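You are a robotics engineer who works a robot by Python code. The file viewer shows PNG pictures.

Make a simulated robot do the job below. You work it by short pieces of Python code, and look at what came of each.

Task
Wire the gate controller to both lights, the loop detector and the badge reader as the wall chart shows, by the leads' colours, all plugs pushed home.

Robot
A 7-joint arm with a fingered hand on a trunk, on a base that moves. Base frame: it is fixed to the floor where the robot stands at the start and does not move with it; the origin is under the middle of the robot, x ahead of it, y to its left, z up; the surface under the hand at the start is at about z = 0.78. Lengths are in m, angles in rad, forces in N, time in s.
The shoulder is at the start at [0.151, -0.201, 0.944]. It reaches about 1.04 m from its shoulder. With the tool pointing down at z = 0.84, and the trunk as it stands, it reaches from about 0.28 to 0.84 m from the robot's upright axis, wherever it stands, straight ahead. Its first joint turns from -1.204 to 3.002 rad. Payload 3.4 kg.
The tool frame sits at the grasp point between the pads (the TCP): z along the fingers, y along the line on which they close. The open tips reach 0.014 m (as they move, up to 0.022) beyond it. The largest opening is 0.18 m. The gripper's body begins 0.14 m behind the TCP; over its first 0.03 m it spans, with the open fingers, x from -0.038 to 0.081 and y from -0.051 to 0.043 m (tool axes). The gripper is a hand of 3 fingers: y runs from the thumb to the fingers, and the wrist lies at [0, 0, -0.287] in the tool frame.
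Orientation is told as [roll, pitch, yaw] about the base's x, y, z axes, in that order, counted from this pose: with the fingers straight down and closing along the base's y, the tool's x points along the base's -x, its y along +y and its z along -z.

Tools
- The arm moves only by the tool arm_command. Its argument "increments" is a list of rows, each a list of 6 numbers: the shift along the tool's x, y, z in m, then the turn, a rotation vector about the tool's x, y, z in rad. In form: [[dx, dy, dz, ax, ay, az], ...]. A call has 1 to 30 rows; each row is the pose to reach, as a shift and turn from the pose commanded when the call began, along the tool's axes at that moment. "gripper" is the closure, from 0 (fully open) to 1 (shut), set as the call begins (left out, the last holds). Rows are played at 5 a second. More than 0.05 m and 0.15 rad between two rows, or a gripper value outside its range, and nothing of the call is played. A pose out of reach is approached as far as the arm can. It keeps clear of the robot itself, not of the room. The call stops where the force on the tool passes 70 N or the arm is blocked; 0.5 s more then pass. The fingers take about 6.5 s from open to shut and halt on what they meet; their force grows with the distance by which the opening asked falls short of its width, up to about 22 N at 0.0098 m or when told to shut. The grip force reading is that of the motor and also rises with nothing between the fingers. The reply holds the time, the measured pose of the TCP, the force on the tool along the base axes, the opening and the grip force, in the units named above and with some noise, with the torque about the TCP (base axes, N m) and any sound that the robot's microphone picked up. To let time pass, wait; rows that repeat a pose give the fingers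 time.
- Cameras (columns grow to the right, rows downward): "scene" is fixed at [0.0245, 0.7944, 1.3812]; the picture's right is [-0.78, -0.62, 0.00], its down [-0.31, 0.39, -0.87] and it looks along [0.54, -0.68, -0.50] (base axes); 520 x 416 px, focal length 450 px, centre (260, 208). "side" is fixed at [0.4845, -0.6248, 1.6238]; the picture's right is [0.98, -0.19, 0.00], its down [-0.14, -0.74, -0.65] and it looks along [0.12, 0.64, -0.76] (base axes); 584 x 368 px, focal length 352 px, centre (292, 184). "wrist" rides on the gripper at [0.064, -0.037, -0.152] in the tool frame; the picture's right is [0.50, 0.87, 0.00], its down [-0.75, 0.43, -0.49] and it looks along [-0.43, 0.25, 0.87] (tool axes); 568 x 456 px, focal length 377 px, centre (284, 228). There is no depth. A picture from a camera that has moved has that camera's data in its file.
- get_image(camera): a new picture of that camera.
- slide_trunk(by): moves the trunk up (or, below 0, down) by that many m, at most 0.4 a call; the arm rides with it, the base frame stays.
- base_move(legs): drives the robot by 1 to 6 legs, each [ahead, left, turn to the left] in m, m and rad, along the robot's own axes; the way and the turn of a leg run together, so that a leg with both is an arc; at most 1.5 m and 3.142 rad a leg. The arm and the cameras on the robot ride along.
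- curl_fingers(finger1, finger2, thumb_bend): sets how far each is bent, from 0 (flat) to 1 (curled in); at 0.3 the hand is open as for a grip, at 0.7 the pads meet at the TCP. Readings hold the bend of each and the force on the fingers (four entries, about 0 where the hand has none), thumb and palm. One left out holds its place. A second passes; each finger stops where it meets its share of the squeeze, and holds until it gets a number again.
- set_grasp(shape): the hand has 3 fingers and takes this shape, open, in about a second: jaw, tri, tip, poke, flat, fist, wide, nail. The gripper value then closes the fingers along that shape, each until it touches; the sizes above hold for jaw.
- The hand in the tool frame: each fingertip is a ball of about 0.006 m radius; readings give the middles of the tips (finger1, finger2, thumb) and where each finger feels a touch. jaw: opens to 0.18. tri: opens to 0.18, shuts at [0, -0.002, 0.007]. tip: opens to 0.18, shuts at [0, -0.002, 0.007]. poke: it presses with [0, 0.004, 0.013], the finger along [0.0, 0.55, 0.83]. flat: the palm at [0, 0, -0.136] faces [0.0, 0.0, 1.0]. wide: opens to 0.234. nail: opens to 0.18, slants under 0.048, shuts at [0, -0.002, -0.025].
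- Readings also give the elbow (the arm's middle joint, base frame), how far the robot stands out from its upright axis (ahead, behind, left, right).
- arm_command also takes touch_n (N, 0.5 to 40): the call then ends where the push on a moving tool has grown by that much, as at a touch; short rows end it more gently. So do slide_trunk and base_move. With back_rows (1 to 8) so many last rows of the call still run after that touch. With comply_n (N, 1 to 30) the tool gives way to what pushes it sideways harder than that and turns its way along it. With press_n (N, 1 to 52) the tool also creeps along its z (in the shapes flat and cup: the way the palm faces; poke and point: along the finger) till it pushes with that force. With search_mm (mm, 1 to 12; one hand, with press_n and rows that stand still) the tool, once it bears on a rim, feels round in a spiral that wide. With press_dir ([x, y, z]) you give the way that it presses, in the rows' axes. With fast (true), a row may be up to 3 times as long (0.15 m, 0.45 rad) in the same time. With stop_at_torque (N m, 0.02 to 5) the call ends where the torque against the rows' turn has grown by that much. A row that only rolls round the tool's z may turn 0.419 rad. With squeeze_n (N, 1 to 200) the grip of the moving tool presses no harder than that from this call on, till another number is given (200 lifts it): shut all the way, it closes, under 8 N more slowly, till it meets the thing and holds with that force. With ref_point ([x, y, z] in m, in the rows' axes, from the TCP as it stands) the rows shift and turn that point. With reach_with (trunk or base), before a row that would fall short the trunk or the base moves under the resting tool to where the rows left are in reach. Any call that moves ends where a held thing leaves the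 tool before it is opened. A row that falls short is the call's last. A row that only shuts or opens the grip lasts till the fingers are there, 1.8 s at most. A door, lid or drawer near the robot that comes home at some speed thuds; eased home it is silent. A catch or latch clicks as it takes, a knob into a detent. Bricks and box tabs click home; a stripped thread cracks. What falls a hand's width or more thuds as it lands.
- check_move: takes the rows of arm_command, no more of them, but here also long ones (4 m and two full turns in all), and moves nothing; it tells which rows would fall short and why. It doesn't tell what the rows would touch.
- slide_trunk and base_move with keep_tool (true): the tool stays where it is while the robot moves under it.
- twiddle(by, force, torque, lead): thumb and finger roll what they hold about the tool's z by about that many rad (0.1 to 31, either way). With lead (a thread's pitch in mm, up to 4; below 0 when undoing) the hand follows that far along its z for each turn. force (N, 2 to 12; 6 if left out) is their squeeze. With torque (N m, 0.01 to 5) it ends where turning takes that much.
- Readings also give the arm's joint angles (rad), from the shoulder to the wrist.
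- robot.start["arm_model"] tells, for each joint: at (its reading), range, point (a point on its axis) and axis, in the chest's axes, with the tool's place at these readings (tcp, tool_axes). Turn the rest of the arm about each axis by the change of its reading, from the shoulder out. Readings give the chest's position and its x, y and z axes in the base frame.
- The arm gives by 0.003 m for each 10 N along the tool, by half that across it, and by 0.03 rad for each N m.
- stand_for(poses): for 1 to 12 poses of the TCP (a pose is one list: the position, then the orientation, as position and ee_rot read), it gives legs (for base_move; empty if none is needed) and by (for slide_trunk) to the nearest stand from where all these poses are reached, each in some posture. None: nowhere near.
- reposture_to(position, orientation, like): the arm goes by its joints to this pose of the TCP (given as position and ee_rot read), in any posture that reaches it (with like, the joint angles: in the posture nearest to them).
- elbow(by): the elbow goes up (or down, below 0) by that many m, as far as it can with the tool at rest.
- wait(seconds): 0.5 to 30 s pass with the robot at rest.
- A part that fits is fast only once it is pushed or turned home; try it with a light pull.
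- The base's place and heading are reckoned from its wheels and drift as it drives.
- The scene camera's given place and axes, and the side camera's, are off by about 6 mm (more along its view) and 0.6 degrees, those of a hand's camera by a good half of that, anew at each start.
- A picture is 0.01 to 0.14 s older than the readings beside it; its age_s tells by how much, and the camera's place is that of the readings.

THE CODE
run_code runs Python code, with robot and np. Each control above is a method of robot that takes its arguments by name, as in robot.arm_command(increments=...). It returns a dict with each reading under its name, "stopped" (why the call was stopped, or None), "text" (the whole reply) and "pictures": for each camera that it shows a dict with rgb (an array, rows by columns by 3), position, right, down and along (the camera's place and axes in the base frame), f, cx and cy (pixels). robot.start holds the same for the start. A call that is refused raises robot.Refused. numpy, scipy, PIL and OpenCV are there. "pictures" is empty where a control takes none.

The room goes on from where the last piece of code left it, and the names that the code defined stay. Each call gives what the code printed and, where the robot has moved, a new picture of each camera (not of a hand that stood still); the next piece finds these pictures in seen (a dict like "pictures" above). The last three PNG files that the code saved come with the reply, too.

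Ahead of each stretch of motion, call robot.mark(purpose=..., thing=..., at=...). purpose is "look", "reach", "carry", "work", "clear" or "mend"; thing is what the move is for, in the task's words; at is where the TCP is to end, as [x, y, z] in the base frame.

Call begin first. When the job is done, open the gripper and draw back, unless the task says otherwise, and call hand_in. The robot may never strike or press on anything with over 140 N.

Request:
begin()

```text
The code runs in /workdir/runs/start0.
t: 0.0
position: [0.3873, 0.2178, 1.1027]
ee_rot: [0.001, 0.0, -0.001]
wrist_force: [0.4, 0.1, 0.4]
moment: [-0.02, 0.01, 0.0]
gripper_width: 0.1799
grasp_force: 0.1
shape: jaw
bend: [0.3, 0.3, 0.3]
finger forces: [0.0, 0.0, 0.0, 0.0, 0.1, 0.1]
fingertips: [[0.0831, 0.0477, 0.0064], [-0.083, 0.0473, 0.007], [0.0012, -0.0962, 0.007]]
joint angles: [2.82, -0.175, -1.011, 1.34, 2.318, -2.009, 0.347]
elbow: [0.4045, -0.1057, 1.2221]
trunk travel left (down, up): [-0.059, 0.484]
robot x, y, heading: [-0.0004, 0.0009, -0.003]
stands out: [0.492, 0.256, 0.273, 0.27]
chest position: [0.1387, -0.0001, 0.9523]
chest axes: [[0.8938, 0.0003, -0.4485], [0.0, 1.0, 0.0007], [0.4485, -0.0007, 0.8938]]
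at 0 s; pictures: scene, wrist, side
```

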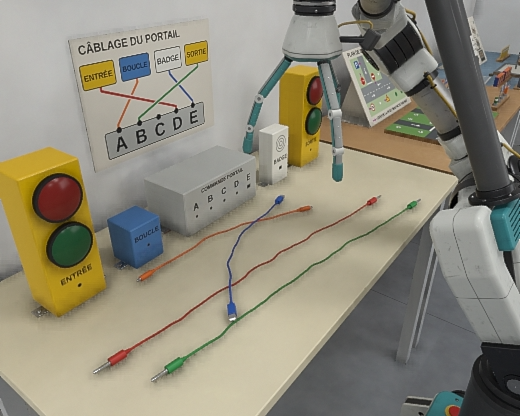

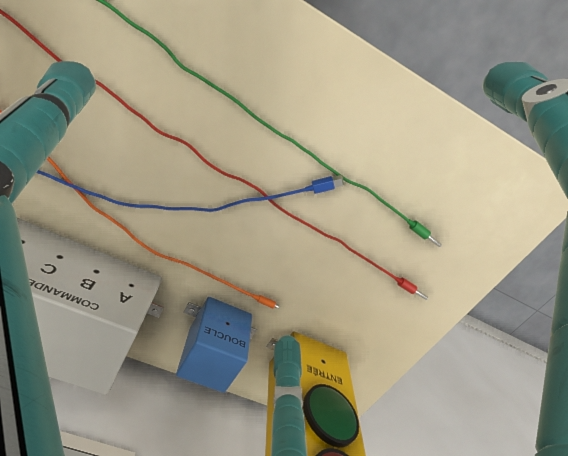

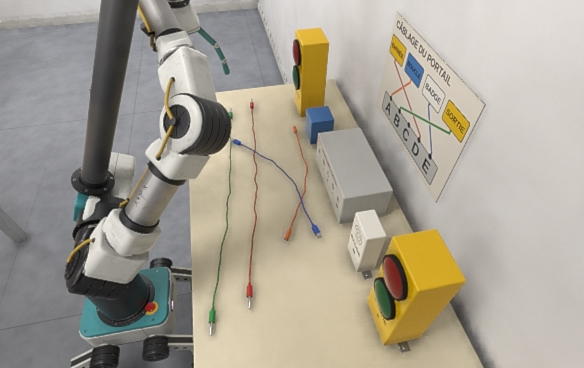

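```python
from PIL import Image
import cv2, json
print(robot.start.keys())
P=robot.start['pictures']
for k,v in P.items():
    print(k,{a:(b if a!='rgb' else b.shape) for a,b in v.items()})
print(robot.start['arm_model'])
def crop(img,box,s,name):
    im=Image.fromarray(img).crop(box)
    im=im.resize((int(im.width*s),int(im.height*s)),Image.LANCZOS); im.save(name)
crop(P['scene']['rgb'],(60,10,230,180),6,'a.png')
crop(P['scene']['rgb'],(0,130,330,400),3.5,'b.png')
crop(P['wrist']['rgb'],(0,0,568,456),2,'c.png')
```

```text
dict_keys(['stopped', 'text', 't', 'position', 'ee_rot', 'wrist_force', 'moment', 'gripper_width', 'grasp_force', 'shape', 'bend', 'finger forces', 'fingertips', 'joint angles', 'elbow', 'trunk travel left (down, up)', 'robot x, y, heading', 'stands out', 'chest position', 'chest axes', 'pictures', 'arm_model'])
scene {'position': array([0.0245, 0.7944, 1.3812]), 'right': array([-0.7841, -0.6206,  0.    ]), 'down': array([-0.3076,  0.3886, -0.8686]), 'along': array([ 0.5391, -0.681 , -0.4956]), 'f': 449.7, 'cx': 260.0, 'cy': 208.0, 'age_s': 0.035, 'rgb': (416, 520, 3)}
wrist {'position': array([0.323 , 0.179 , 1.2532]), 'right': array([-5.000e-01,  8.661e-01,  2.000e-04]), 'down': array([0.7537, 0.4349, 0.4927]), 'along': array([ 0.4266,  0.2465, -0.8702]), 'f': 376.7, 'cx': 284.0, 'cy': 228.0, 'age_s': 0.026, 'rgb': (456, 568, 3)}
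side {'position': array([ 0.4845, -0.6248,  1.6238]), 'right': array([ 0.9827, -0.1852,  0.    ]), 'down': array([-0.1402, -0.744 , -0.6534]), 'along': array([ 0.121 ,  0.642 , -0.7571]), 'f': 352.5, 'cx': 292.0, 'cy': 184.0, 'age_s': 0.056, 'rgb': (368, 584, 3)}
{'at': [2.82045, -0.17453, -1.01002, 1.34006, 2.31815, -2.00887, 0.34697], 'range': [[-1.15192, 2.96706], [-0.40143, 2.56563], [-2.56563, 2.56563], [0.03491, 2.51327], [-2.86234, 2.86234], [-2.00713, 2.00713], [-3.00197, 3.00197]], 'point': [[0.0151, -0.1253, -0.0009], [0.015, -0.2003, -0.0009], [0.0504, -0.1802, 0.1072], [0.1152, -0.1065, 0.3601], [0.0758, -0.0103, 0.4162], [0.0188, 0.218, 0.502], [0.0437, 0.218, 0.453]], 'axis': [[-0.0003, -1.0, 0.0007], [0.9505, -0.0005, -0.3109], [0.3062, 0.1741, 0.9359], [-0.7764, -0.5232, 0.3514], [-0.4663, 0.8519, 0.2383], [0.8388, 0.3401, 0.4253], [0.4524, -0.0007, -0.8918]], 'slides': [False, False, False, False, False, False, False], 'tcp': [0.1488, 0.2178, 0.2459], 'tool_axes': [[-0.8918, 0.0001, -0.4524], [0.0004, 1.0, -0.0006], [0.4524, -0.0007, -0.8918]]}
at 0 s; pictures: a.png, b.png, c.png
```

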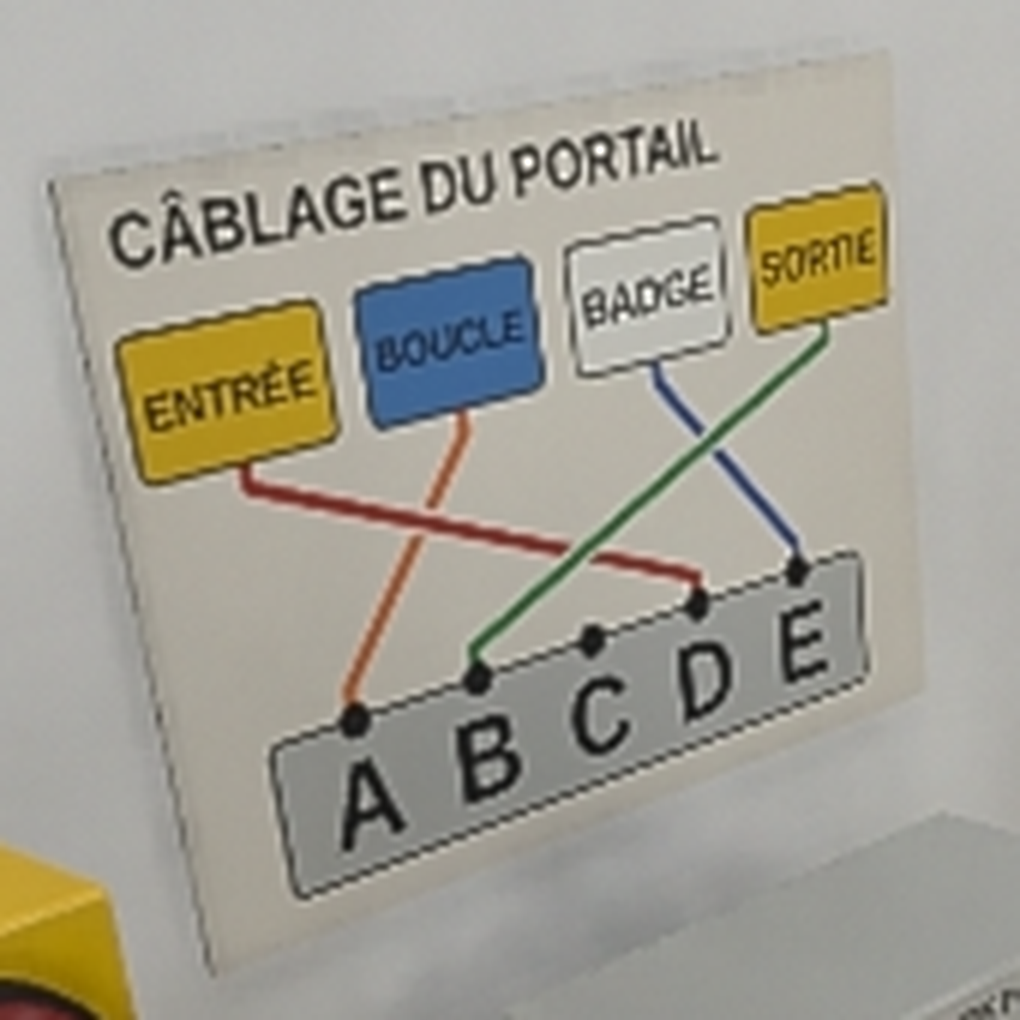

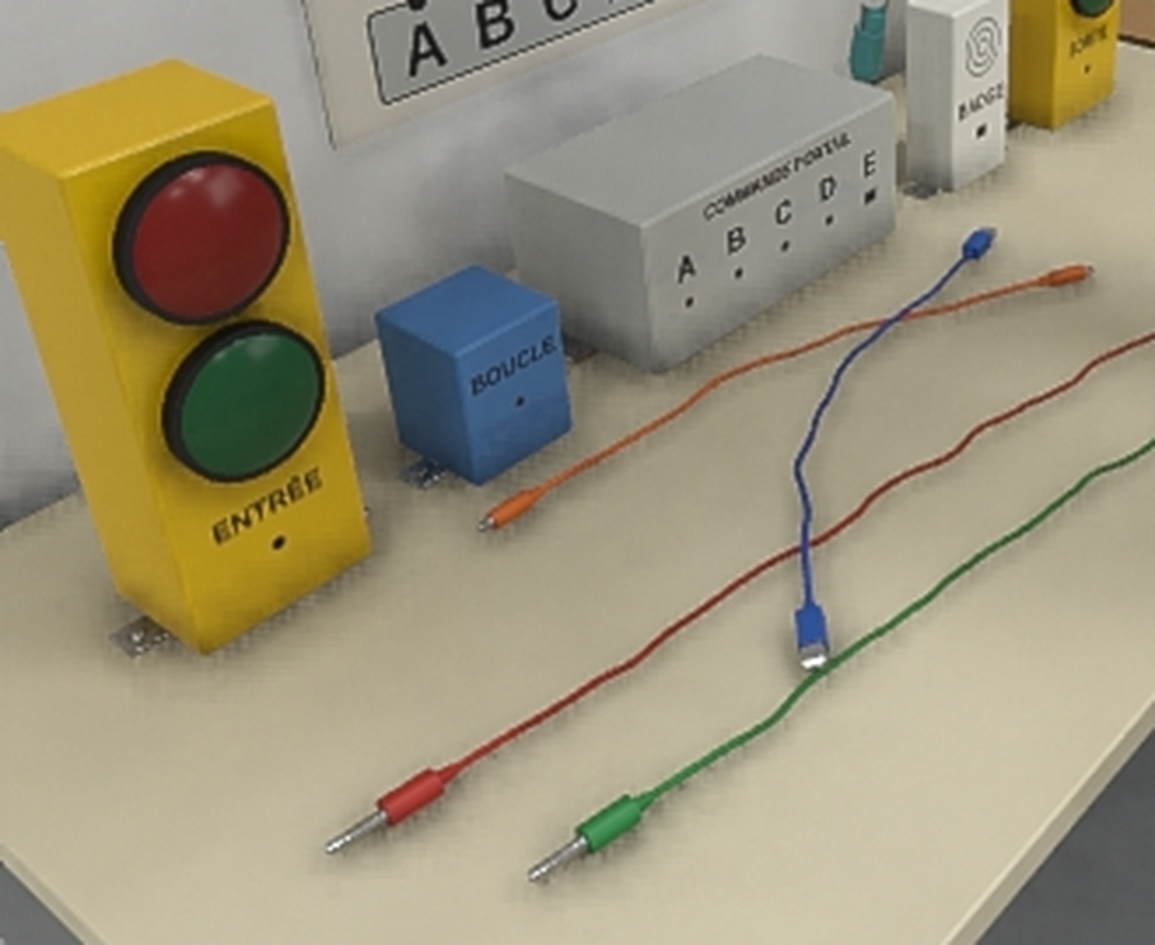

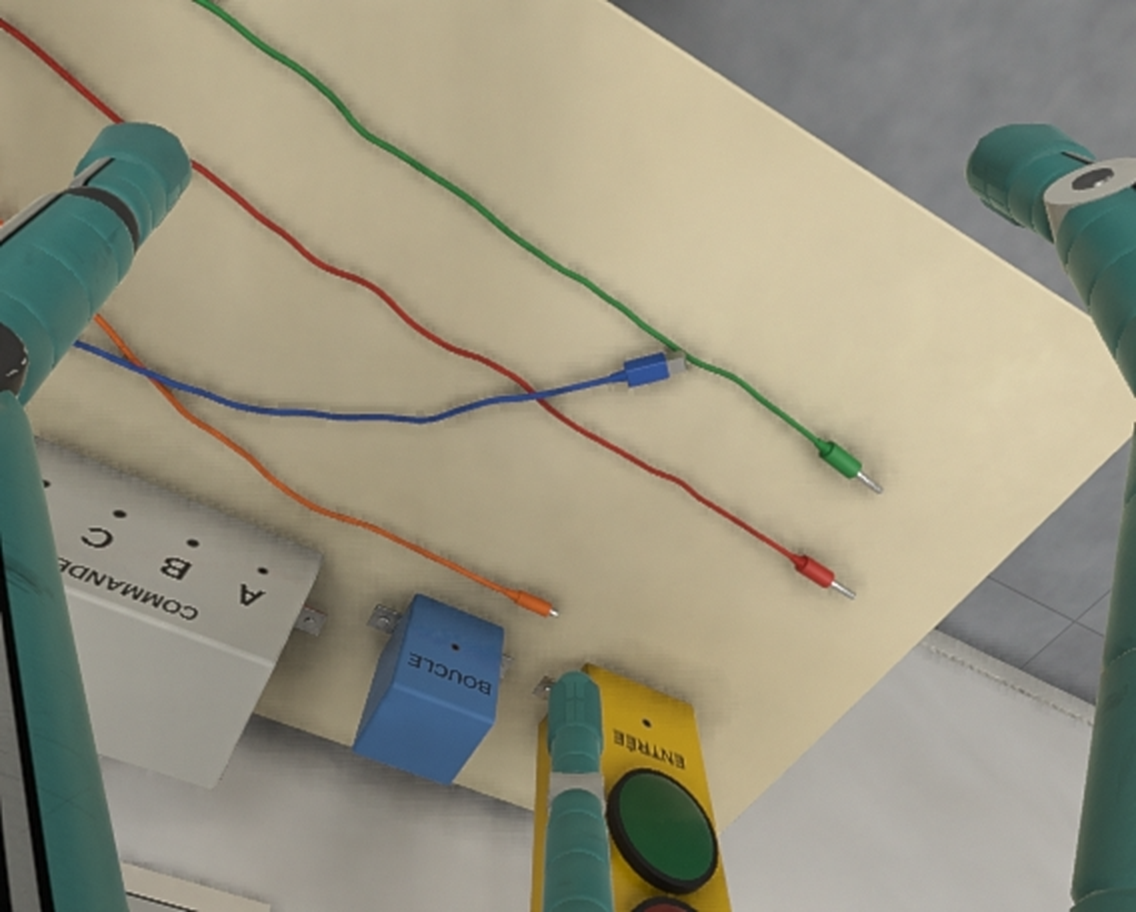

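```python
import time
def grab(cam,n=6):
    ims=[];p=None
    for i in range(n):
        r=robot.get_image(camera=cam); p=r['pictures'][cam]; ims.append(p['rgb'].astype(float))
    q=dict(p); q['rgb']=np.clip(np.mean(ims,0),0,255).astype(np.uint8); q['all']=ims; q['r']={k:v for k,v in r.items() if k!='pictures'}
    return q
S0=grab('scene');D0=grab('side');W0=grab('wrist')
print(W0['r']['text'])
print(np.std(S0['all'],0).mean(),np.std(D0['all'],0).mean(),np.std(W0['all'],0).mean())
from PIL import ImageDraw
def crop(img,box,s,name,grid=10,pts=None):
    if isinstance(img,dict): img=img['rgb']
    im=Image.fromarray(img).crop(box)
    im=im.resize((int(im.width*s),int(im.height*s)),Image.BICUBIC)
    d=ImageDraw.Draw(im)
    if grid:
        for x in range((box[0]//grid+1)*grid,box[2],grid):
            X=(x-box[0])*s; d.line([(X,0),(X,8)],fill=(255,0,0)); d.text((X+2,8),str(x),fill=(255,0,0))
        for y in range((box[1]//grid+1)*grid,box[3],grid):
            Y=(y-box[1])*s; d.line([(0,Y),(8,Y)],fill=(255,0,0)); d.text((10,Y-4),str(y),fill=(255,0,0))
    if pts is not None:
        for (u,v) in pts:
            X=(u-box[0])*s;Y=(v-box[1])*s
            d.line([(X-5,Y),(X+5,Y)],fill=(255,0,255));d.line([(X,Y-5),(X,Y+5)],fill=(255,0,255))
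    im.save(name); return im
crop(S0,(170,130,340,250),7,'a.png')
crop(D0,(190,80,400,350),4.5,'b.png')
crop(S0,(260,170,440,240),7,'c.png')
```

```text
taken
0.6638681523936292 0.7036819300420439 6.912633622492528
at 0 s; pictures: a.png, b.png, c.png
```

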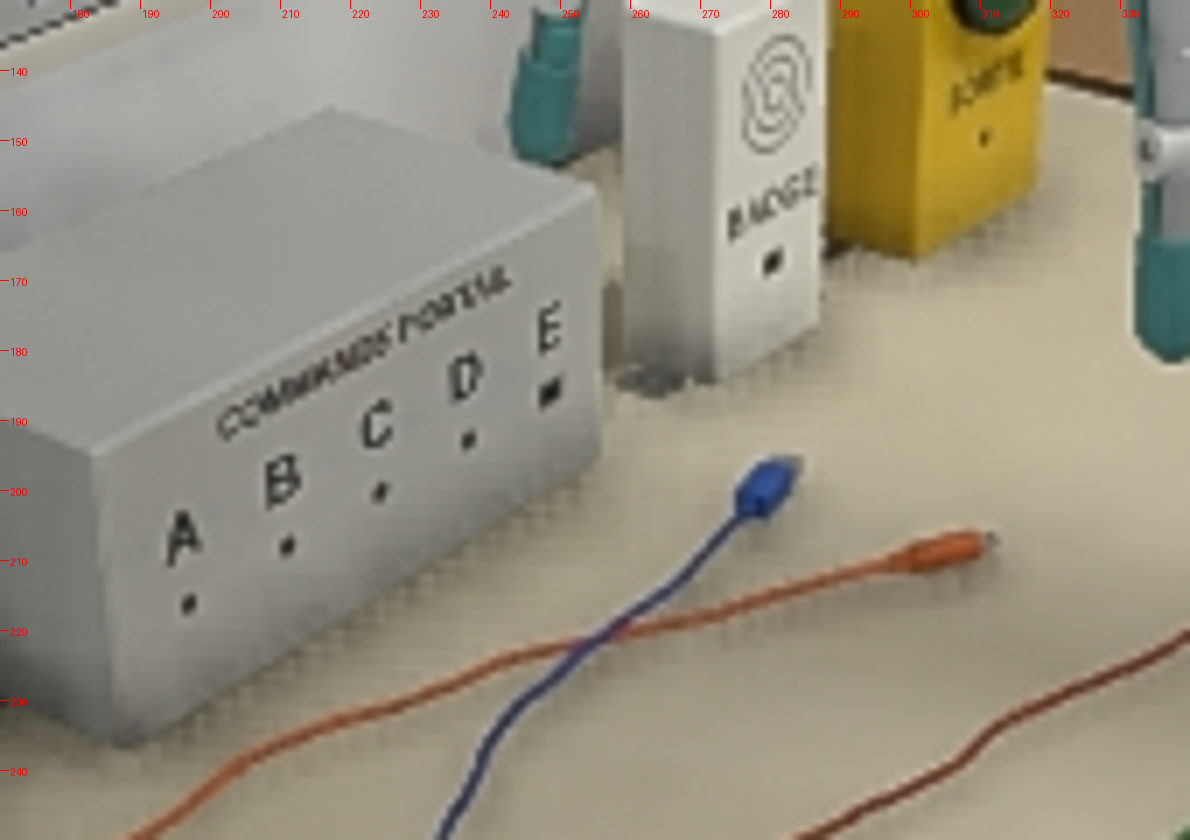

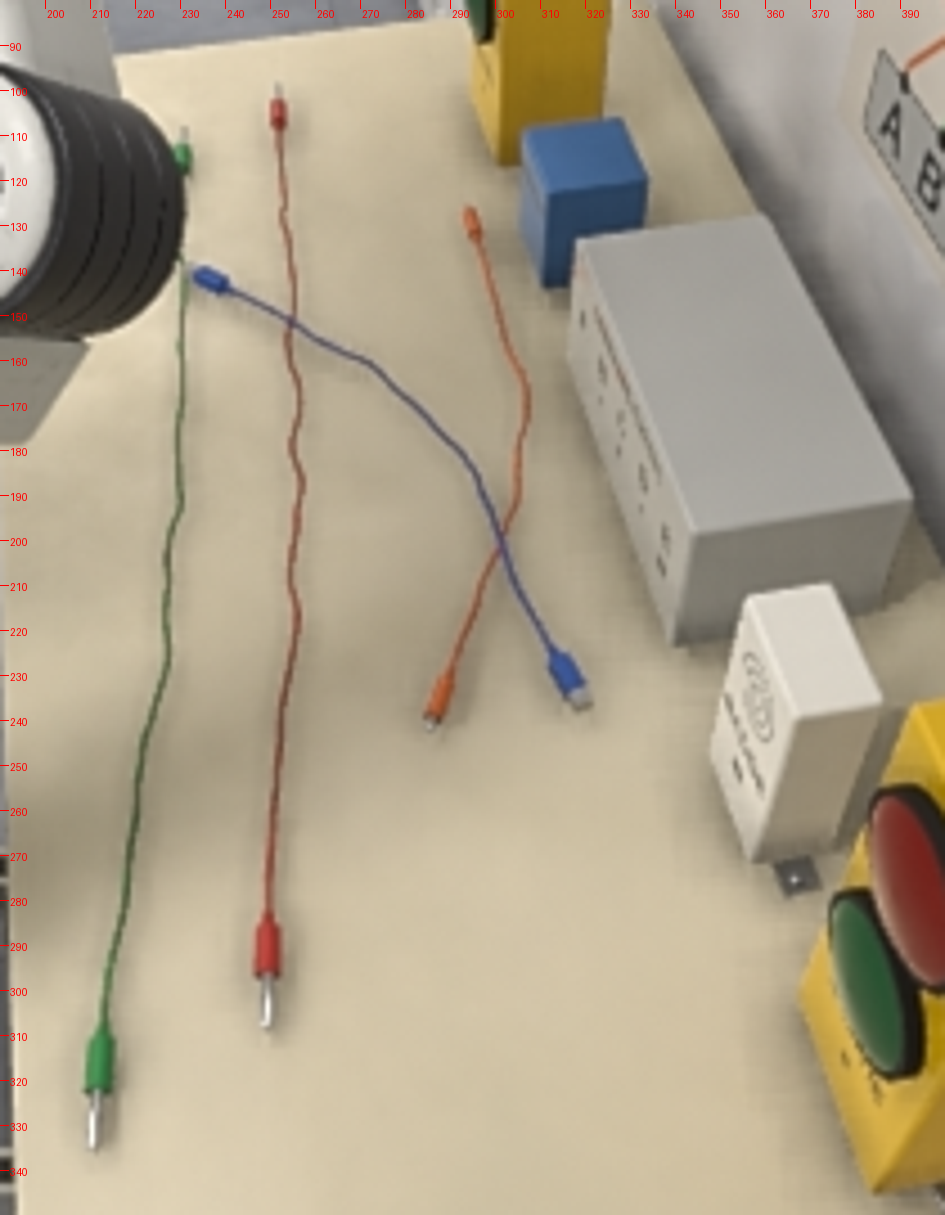

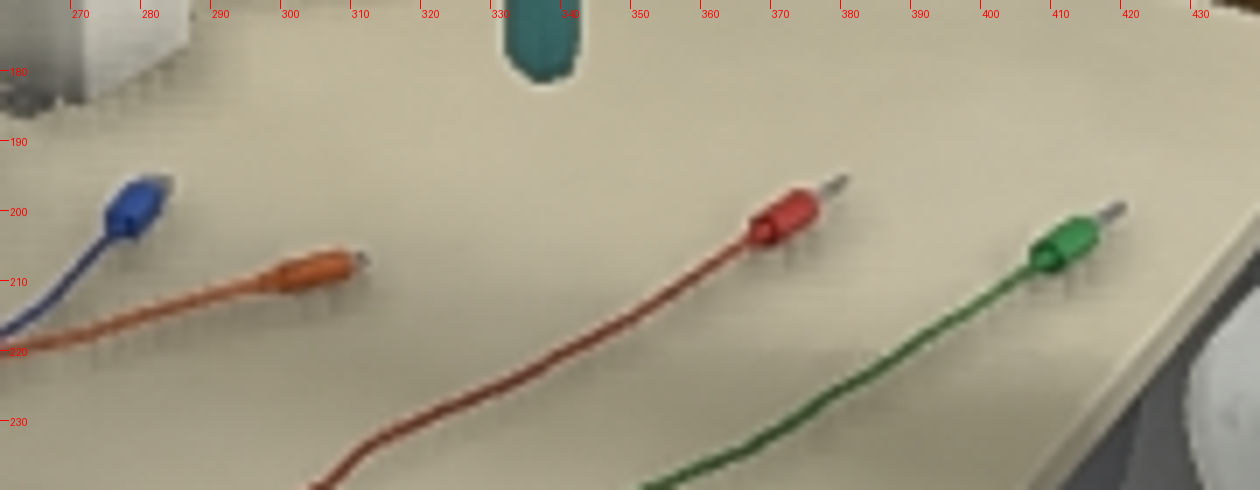

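```python
print([a.mean() for a in W0['all']])
crop(S0,(20,220,260,400),5,'a.png')
crop(W0,(240,150,460,330),5,'b.png')
crop(W0,(0,220,380,400),3.2,'c.png',grid=20)
```

```text
[np.float64(157.70571307964747), np.float64(141.43149889836093), np.float64(145.38743977020016), np.float64(158.06965936702085), np.float64(154.42639609587349), np.float64(143.2868650131785)]
at 0 s; pictures: a.png, b.png, c.png
```

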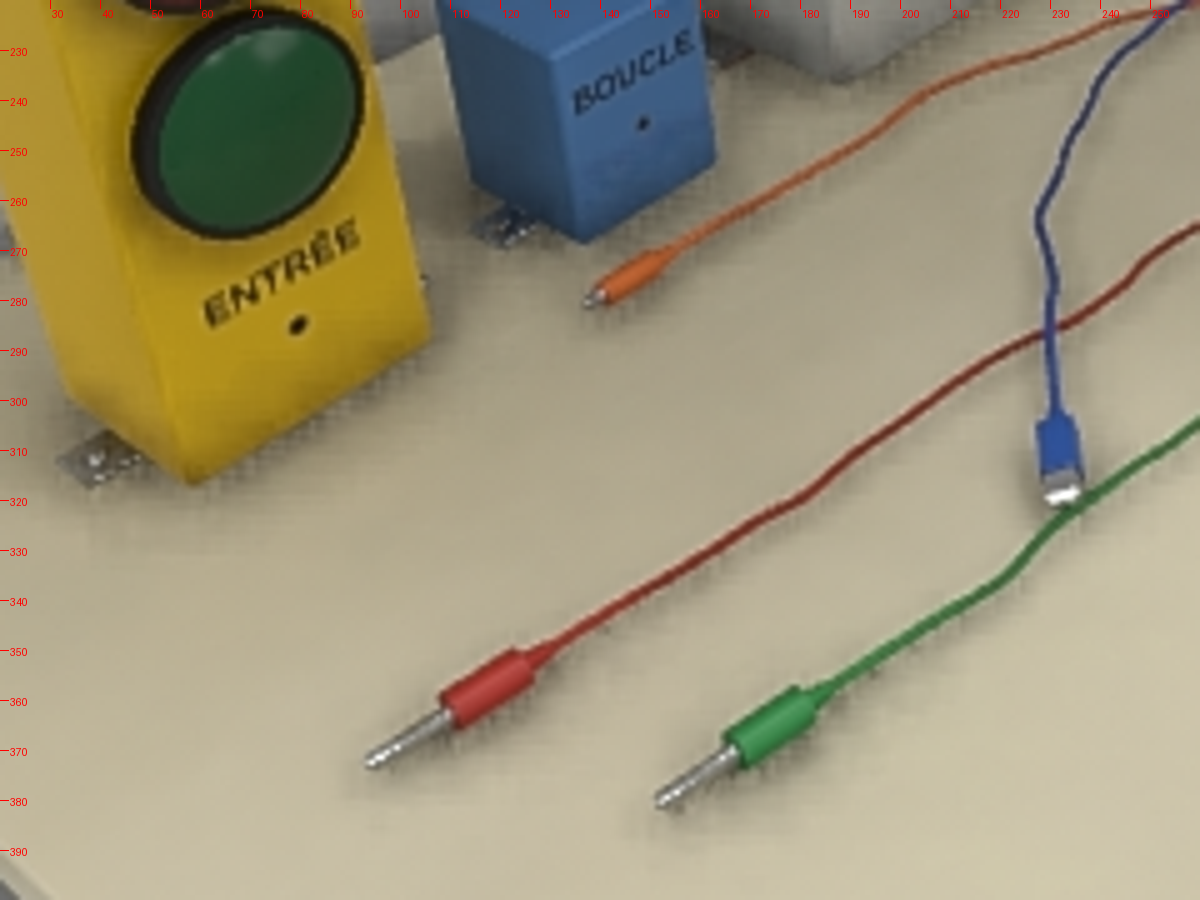

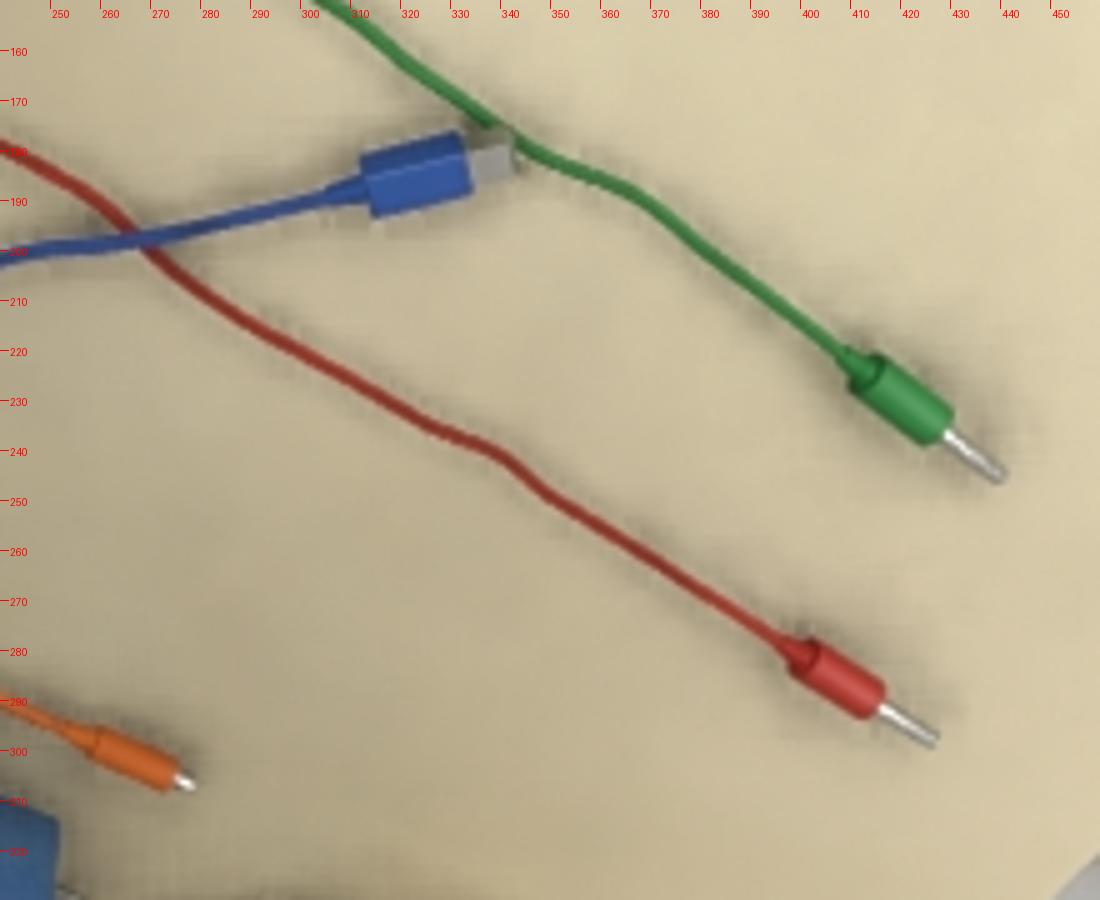

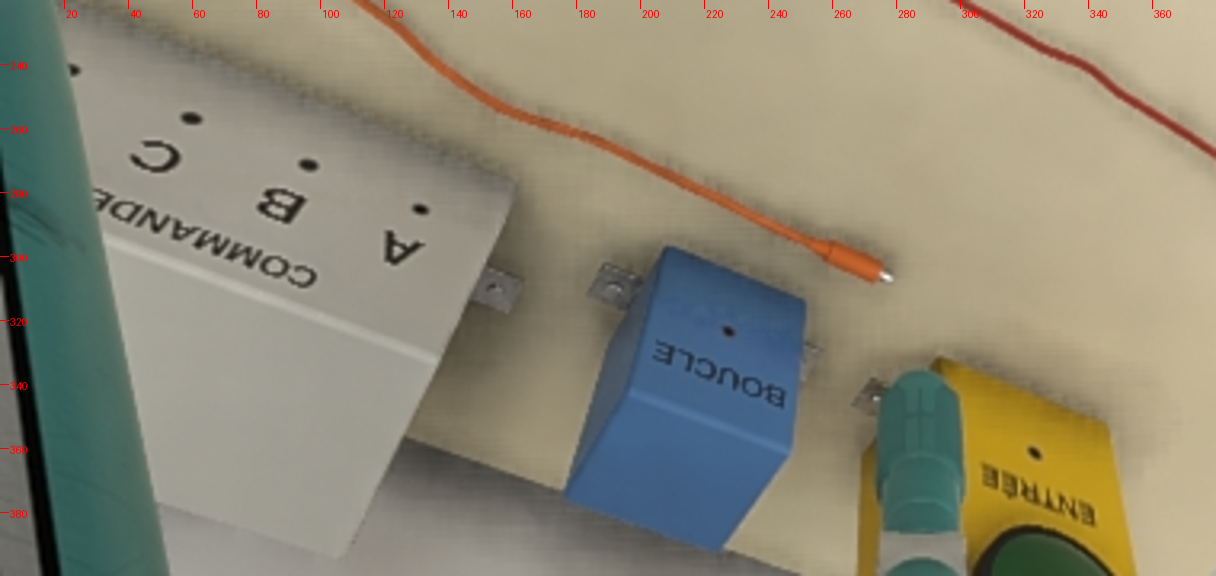

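```python
from scipy.spatial.transform import Rotation as Rot
from scipy.optimize import least_squares
np.set_printoptions(precision=4,suppress=True,linewidth=150)
oS=dict(A=(197.0,216.3),B=(211.1,208.0),C=(224.3,200.3),D=(237.0,192.9),E=(248.6,186.1),BADGE=(280.3,167.6),SORTIE=(310.7,149.7),ENTREE=(79.6,285.0),BOUCLE=(148.6,244.6),
 rLt=(93.4,373),gLt=(151.4,380.6),oLt=(137.4,280.4),rL=(117.4,357.6),gL=(174,365.4),bL=(231.6,309.4),oL=(146,275.4),bR=(279.3,199.6),oR=(305.4,208.6),rR=(372.3,201),gR=(412.4,204.9),rRt=(381,195.6),gRt=(420.7,199.4))
oW=dict(A=(131.3,285.3),B=(96.3,271.3),C=(59.7,256.9),BOUCLE=(227.5,323.4),ENTREE=(323.4,361.6),rLt=(427.4,298.4),gLt=(440.8,245.8),oLt=(278.8,307.2),rL=(407.6,285.8),gL=(420.4,230),bL=(323.2,184.8),oL=(267,302))
oD=dict(rL=(252,105.1),gL=(230.9,114.9),bL=(236.9,142),oL=(294.9,129.3),bR=(316,230),oR=(287.6,235.6),rR=(249.6,291.6),gR=(212.2,316.9),rRt=(249.1,308.2),gRt=(210.7,335.6),E=(336.9,206),BADGE=(354,251.1),SORTIE=(377.8,315.1),D=(332.4,192.9),C=(327.8,180.2),B=(323.3,169.1))
def camRT(c,corr=None):
    R=np.array([c['right'],c['down'],c['along']]).T
    U,_,Vt=np.linalg.svd(R);R=U@Vt
    p=np.array(c['position'],float)
    if corr is not None:
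        p=p+R@corr[:3]; R=R@Rot.from_rotvec(corr[3:6]).as_matrix()
    return R,p
def proj(c,X,corr=None):
    R,p=camRT(c,corr); q=(np.asarray(X)-p)@R
    return np.stack([c['cx']+c['f']*q[...,0]/q[...,2],c['cy']+c['f']*q[...,1]/q[...,2]],-1)
def ray(c,uv,corr=None):
    R,p=camRT(c,corr); d=R@np.array([(uv[0]-c['cx'])/c['f'],(uv[1]-c['cy'])/c['f'],1]); return p,d/np.linalg.norm(d)
def onz(c,uv,z,corr=None):
    p,d=ray(c,uv,corr); return p+d*(z-p[2])/d[2]
def tri(rays):
    A=np.zeros((3,3));b=np.zeros(3)
    for p,d in rays:
        M=np.eye(3)-np.outer(d,d);A+=M;b+=M@p
    return np.linalg.solve(A,b)
views=[('scene',S0,oS),('side',D0,oD),('wrist',W0,oW)]
def BA(views,verbose=True):
    names=sorted({n for v in views for n in v[2] if sum(n in w[2] for w in views)>=2})
    X0=np.array([tri([ray(c,o[n]) for _,c,o in views if n in o]) for n in names])
    ci={'scene':0,'side':1,'wrist':2}
    sig=np.array([[.005,.005,.008,.008,.008,.008]]*2+[[.003,.003,.004,.005,.005,.005]])
    def res(x):
        C=x[:18].reshape(3,6);X=x[18:].reshape(-1,3);r=[(C/sig).ravel()]
        for k,c,o in views:
            ids=[i for i,n in enumerate(names) if n in o]
            r.append(((proj(c,X[ids],C[ci[k]])-np.array([o[names[i]] for i in ids]))/0.4).ravel())
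        return np.concatenate(r)
    s=least_squares(res,np.r_[np.zeros(18),X0.ravel()],x_scale=0.01)
    C=s.x[:18].reshape(3,6);X=dict(zip(names,s.x[18:].reshape(-1,3)))
    if verbose:
        print(C,'rms',np.sqrt(np.mean(s.fun[18:]**2))*.4, 'max',np.abs(s.fun[18:]).max()*.4)
        for n in names: print(n,X[n])
    return {k:C[i] for k,i in ci.items()},X
CC,X=BA(views)
```

```text
[[ 0.0009 -0.0008 -0.0002 -0.0037 -0.0013  0.003 ]
 [-0.0011 -0.002  -0.004   0.0044  0.0021 -0.0003]
 [-0.0002 -0.0001  0.0022  0.0024 -0.0002 -0.001 ]] rms 0.09842279336319844 max 0.4680793865740611
A [0.7233 0.1582 0.8229]
B [0.7246 0.1076 0.8222]
BADGE [ 0.7308 -0.1936  0.8218]
BOUCLE [0.7202 0.3089 0.8229]
C [0.7256 0.0576 0.8226]
D [0.7266 0.0068 0.8224]
E [ 0.727  -0.0426  0.8223]
ENTREE [0.7165 0.4802 0.8235]
SORTIE [ 0.7343 -0.3641  0.822 ]
bL [0.4673 0.322  0.7879]
bR [ 0.6563 -0.088   0.7848]
gL [0.4565 0.4796 0.7862]
gLt [0.4621 0.5225 0.7861]
gR [ 0.3562 -0.283   0.7857]
gRt [ 0.3507 -0.3259  0.7859]
oL [0.6814 0.3544 0.7858]
oLt [0.6817 0.3762 0.7858]
oR [ 0.5731 -0.0913  0.7844]
rL [0.5436 0.5274 0.7862]
rLt [0.5479 0.571  0.7858]
rR [ 0.4506 -0.2365  0.7857]
rRt [ 0.4449 -0.2786  0.7864]
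at 0 s; pictures: none, as the robot has not moved
```

```python
R0=np.diag([-1.,1,-1])
def Rtool(rpy): return Rot.from_euler('xyz',rpy).as_matrix()@R0
def rpy_of(R): return Rot.from_matrix(R@R0).as_euler('xyz')
st=robot.start
Rt=Rtool(st['ee_rot']);pt=np.array(st['position'])
tips=np.array(st['fingertips'])@Rt.T+pt
Rc,pc=camRT(W0)
print('cam in tool',Rt.T@(pc-pt),'\n',Rt.T@Rc)
print(proj(W0,tips),proj(S0,tips,CC['scene']),proj(D0,tips,CC['side']))
crop(W0,(0,0,568,456),2,'a.png',grid=50,pts=proj(W0,tips))
crop(S0,(230,0,400,190),5.5,'b.png',pts=proj(S0,tips,CC['scene']))
crop(D0,(280,15,480,360),3.2,'c.png',grid=20)
print(W0['r'])
```

```text
cam in tool [ 0.0643 -0.0387 -0.1505] 
 [[ 0.5008 -0.7533 -0.4264]
 [ 0.8656  0.4362  0.2461]
 [ 0.0006 -0.4923  0.8704]]
[[496.0138  92.8599]
 [285.3648 348.7971]
 [ 79.8065  89.4442]] [[334.9909 176.2286]
 [247.1659 149.3524]
 [335.8413 136.0248]] [[165.2793  78.1252]
 [227.0387  72.2874]
 [196.6685 106.8922]]
{'stopped': None, 'text': 'taken', 'taken': ''}
at 0 s; pictures: a.png, b.png, c.png
```

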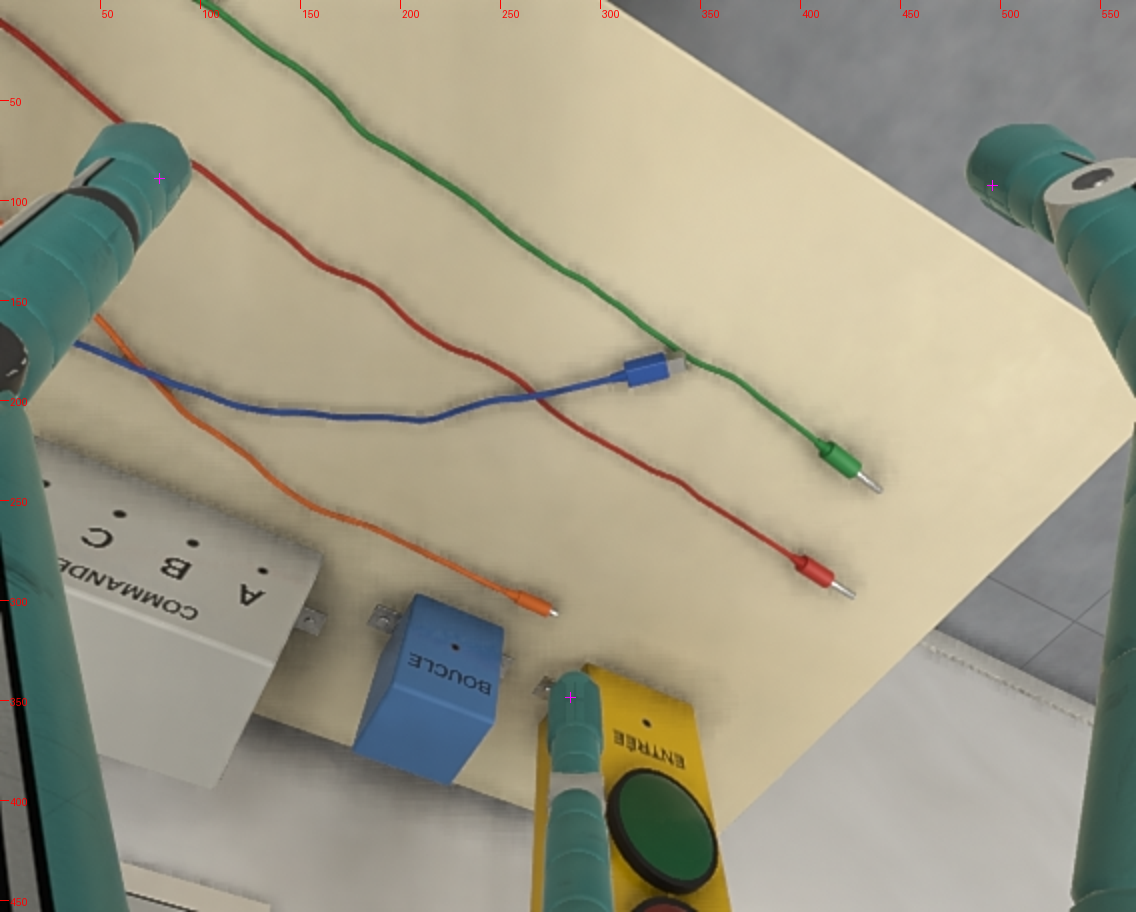

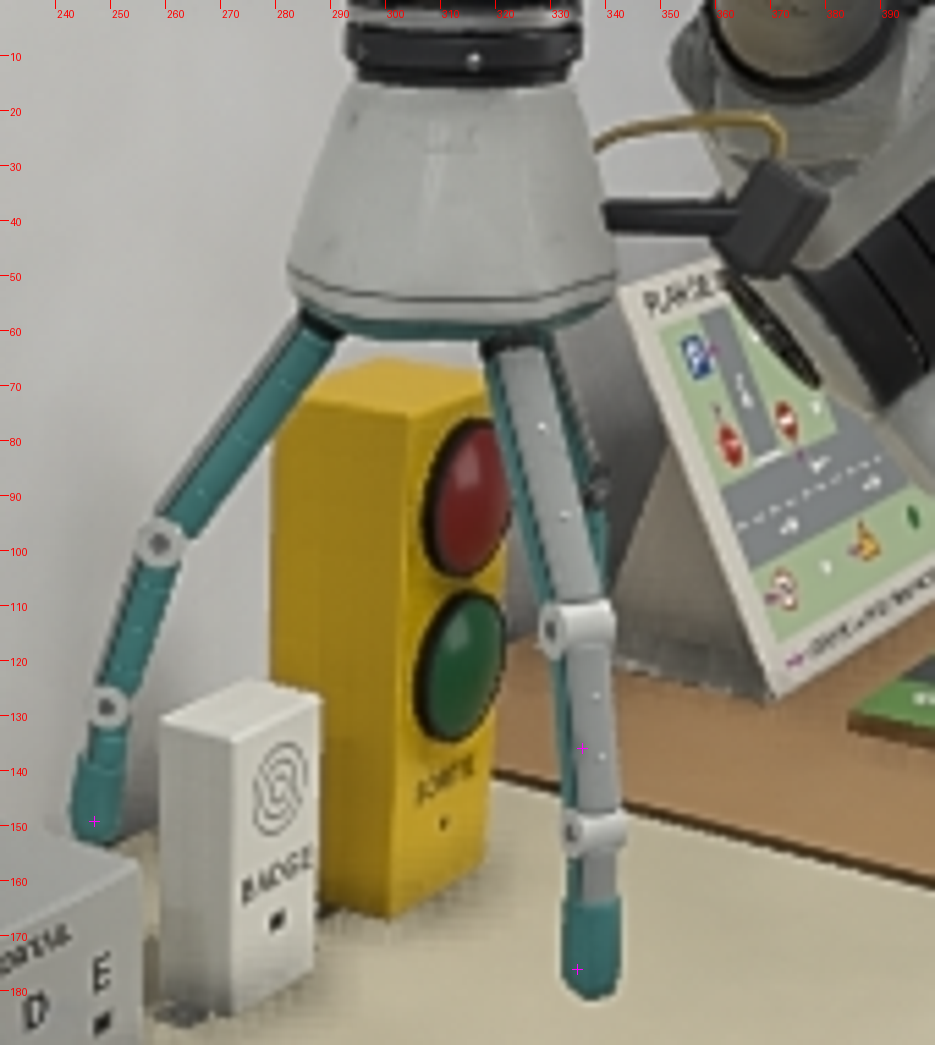

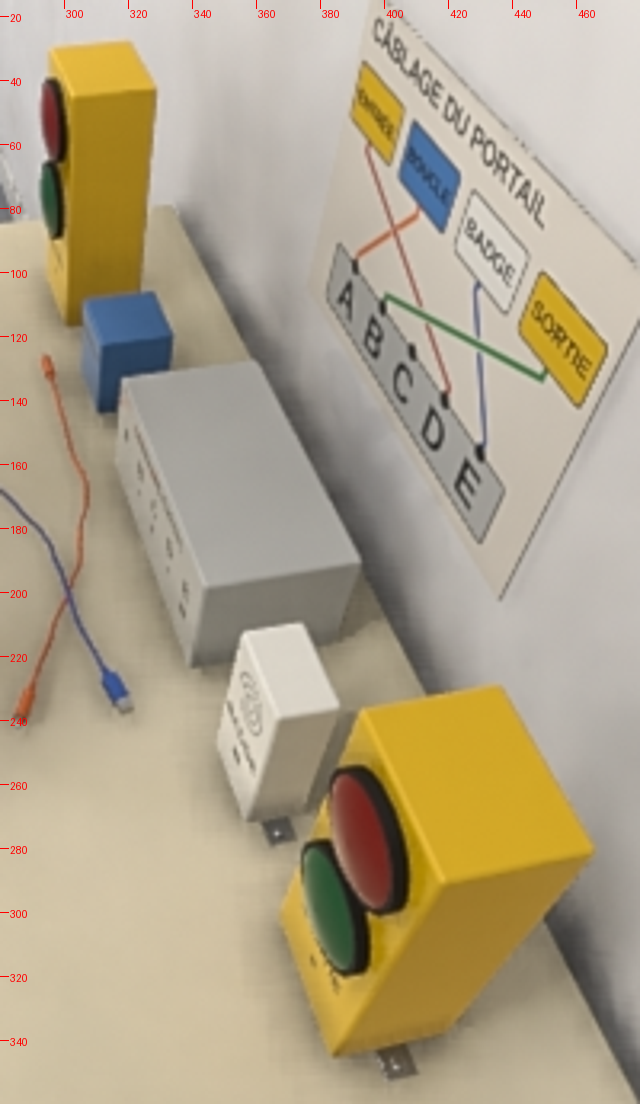

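```python
def onplane(c,uv,p0,n,corr=None):
    p,d=ray(c,uv,corr); return p+d*((p0-p)@n)/(d@n)
er=Rt@np.array([-.866,.5,0]); n=np.cross(er,Rt[:,2])
if (np.array(S0['position'])-pt)@n<0:n=-n
for uv,off in [((289,57),0),((258.8,98.7),.007),((249.4,128.4),.007),((247.2,149.4),0)]:
    q=onplane(S0,uv,pt+n*off,n,CC['scene'])-pt; print('finger r,z',q@er,q@Rt[:,2])
socks=['ENTREE','BOUCLE','A','B','C','D','E','BADGE','SORTIE']
Ps=np.array([X[k] for k in socks]); k=np.polyfit(Ps[:,1],Ps[:,0],1);print(k,Ps[:,0]-np.polyval(k,Ps[:,1]))
nf=np.array([1,-k[0],0]);nf/=np.linalg.norm(nf);pf=np.array([k[1],0,0])
for nm,uv in dict(ctlTL=(183.3,195.3),ctlTR=(255.4,157.3),ctlBR=(255.5,196),badgeTL=(272.4,135),badgeBL=(272.6,184.3),badgeBR=(286.7,176.3),bouTL=(130.4,232),bouBL=(136.6,268.6),bouBR=(163,251.6),entBL=(58.6,317),entBR=(106,288),entTL=(18,182),entTR=(77.5,158.8),lampbot=(64,267),sorBL=(300.7,166.7),sorBR=(318,156.5)).items():
    print(nm,onplane(S0,uv,pf,nf,CC['scene']))
for nm,uvs in dict(blue=[(232,140.6),(241,143.5),(255,151.5),(271,160),(293,181),(301.3,200),(305,211),(313,225),(319.6,236.4)],red=[(252,110),(253,128),(255,151),(256,168),(257,188),(256,218),(252,245),(250,282)],orange=[(294,126),(296,134),(306.5,165),(305,190),(301.3,200),(290,229),(285.3,242)],green=[(230.5,140),(230,190),(227,225),(221,250),(213,308)]).items():
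    p=np.array([onz(D0,uv,0.783,CC['side']) for uv in uvs]);print(nm,np.linalg.norm(np.diff(p,axis=0),axis=1).sum());print(p[:,:2].T)
crop(D0,(305,218,330,243),36,'a.png',grid=5)
crop(S0,(220,298,245,325),36,'b.png',grid=5)
crop(W0,(300,168,352,200),22,'c.png',grid=5)
```

```text
finger r,z 0.030671993204875753 -0.1422007686471419
finger r,z 0.07462955512503094 -0.0806085718526529
finger r,z 0.08994743006174054 -0.03217409636133476
finger r,z 0.09537535918581902 0.00685526366244467
[-0.0209  0.7266] [-0.0001  0.0001 -0.0001  0.0002  0.0001  0.0001 -0.0005  0.0001  0.    ]
ctlTL [0.7226 0.1949 0.8963]
ctlTR [ 0.7282 -0.0741  0.8964]
ctlBR [ 0.7282 -0.0729  0.7785]
badgeTL [ 0.7298 -0.1516  0.9363]
badgeBL [ 0.7299 -0.1554  0.782 ]
badgeBR [ 0.7314 -0.2292  0.7794]
bouTL [0.7193 0.3488 0.8766]
bouBL [0.7193 0.3493 0.7823]
bouBR [0.7209 0.273  0.7839]
entBL [0.7155 0.5346 0.7823]
entBR [0.7177 0.4285 0.7814]
entTL [0.7155 0.534  1.0662]
entTR [0.7177 0.4277 1.0685]
lampbot [0.7162 0.4999 0.8787]
sorBL [ 0.7331 -0.3081  0.7825]
sorBR [ 0.7353 -0.4151  0.7805]
blue 0.5151094115966753
[[ 0.4501  0.4802  0.5239  0.5721  0.6273  0.6377  0.64    0.6522  0.6617]
 [ 0.3377  0.3166  0.2669  0.2158  0.1089  0.028  -0.015  -0.0684 -0.1095]]
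red 0.7168867767587475
[[ 0.5401  0.5315  0.5242  0.5178  0.5105  0.4935  0.4716  0.4542]
 [ 0.5007  0.3927  0.2694  0.188   0.101  -0.0134 -0.1021 -0.2098]]
orange 0.5128221275965705
[[ 0.6823  0.6809  0.685   0.6572  0.6377  0.5844  0.5637]
 [ 0.376   0.3306  0.1706  0.065   0.028  -0.0697 -0.1096]]
green 0.6096988883736356
[[ 0.4451  0.4264  0.4083  0.3866  0.3584]
 [ 0.3419  0.1084 -0.0225 -0.1021 -0.2604]]
at 0 s; pictures: a.png, b.png, c.png
```

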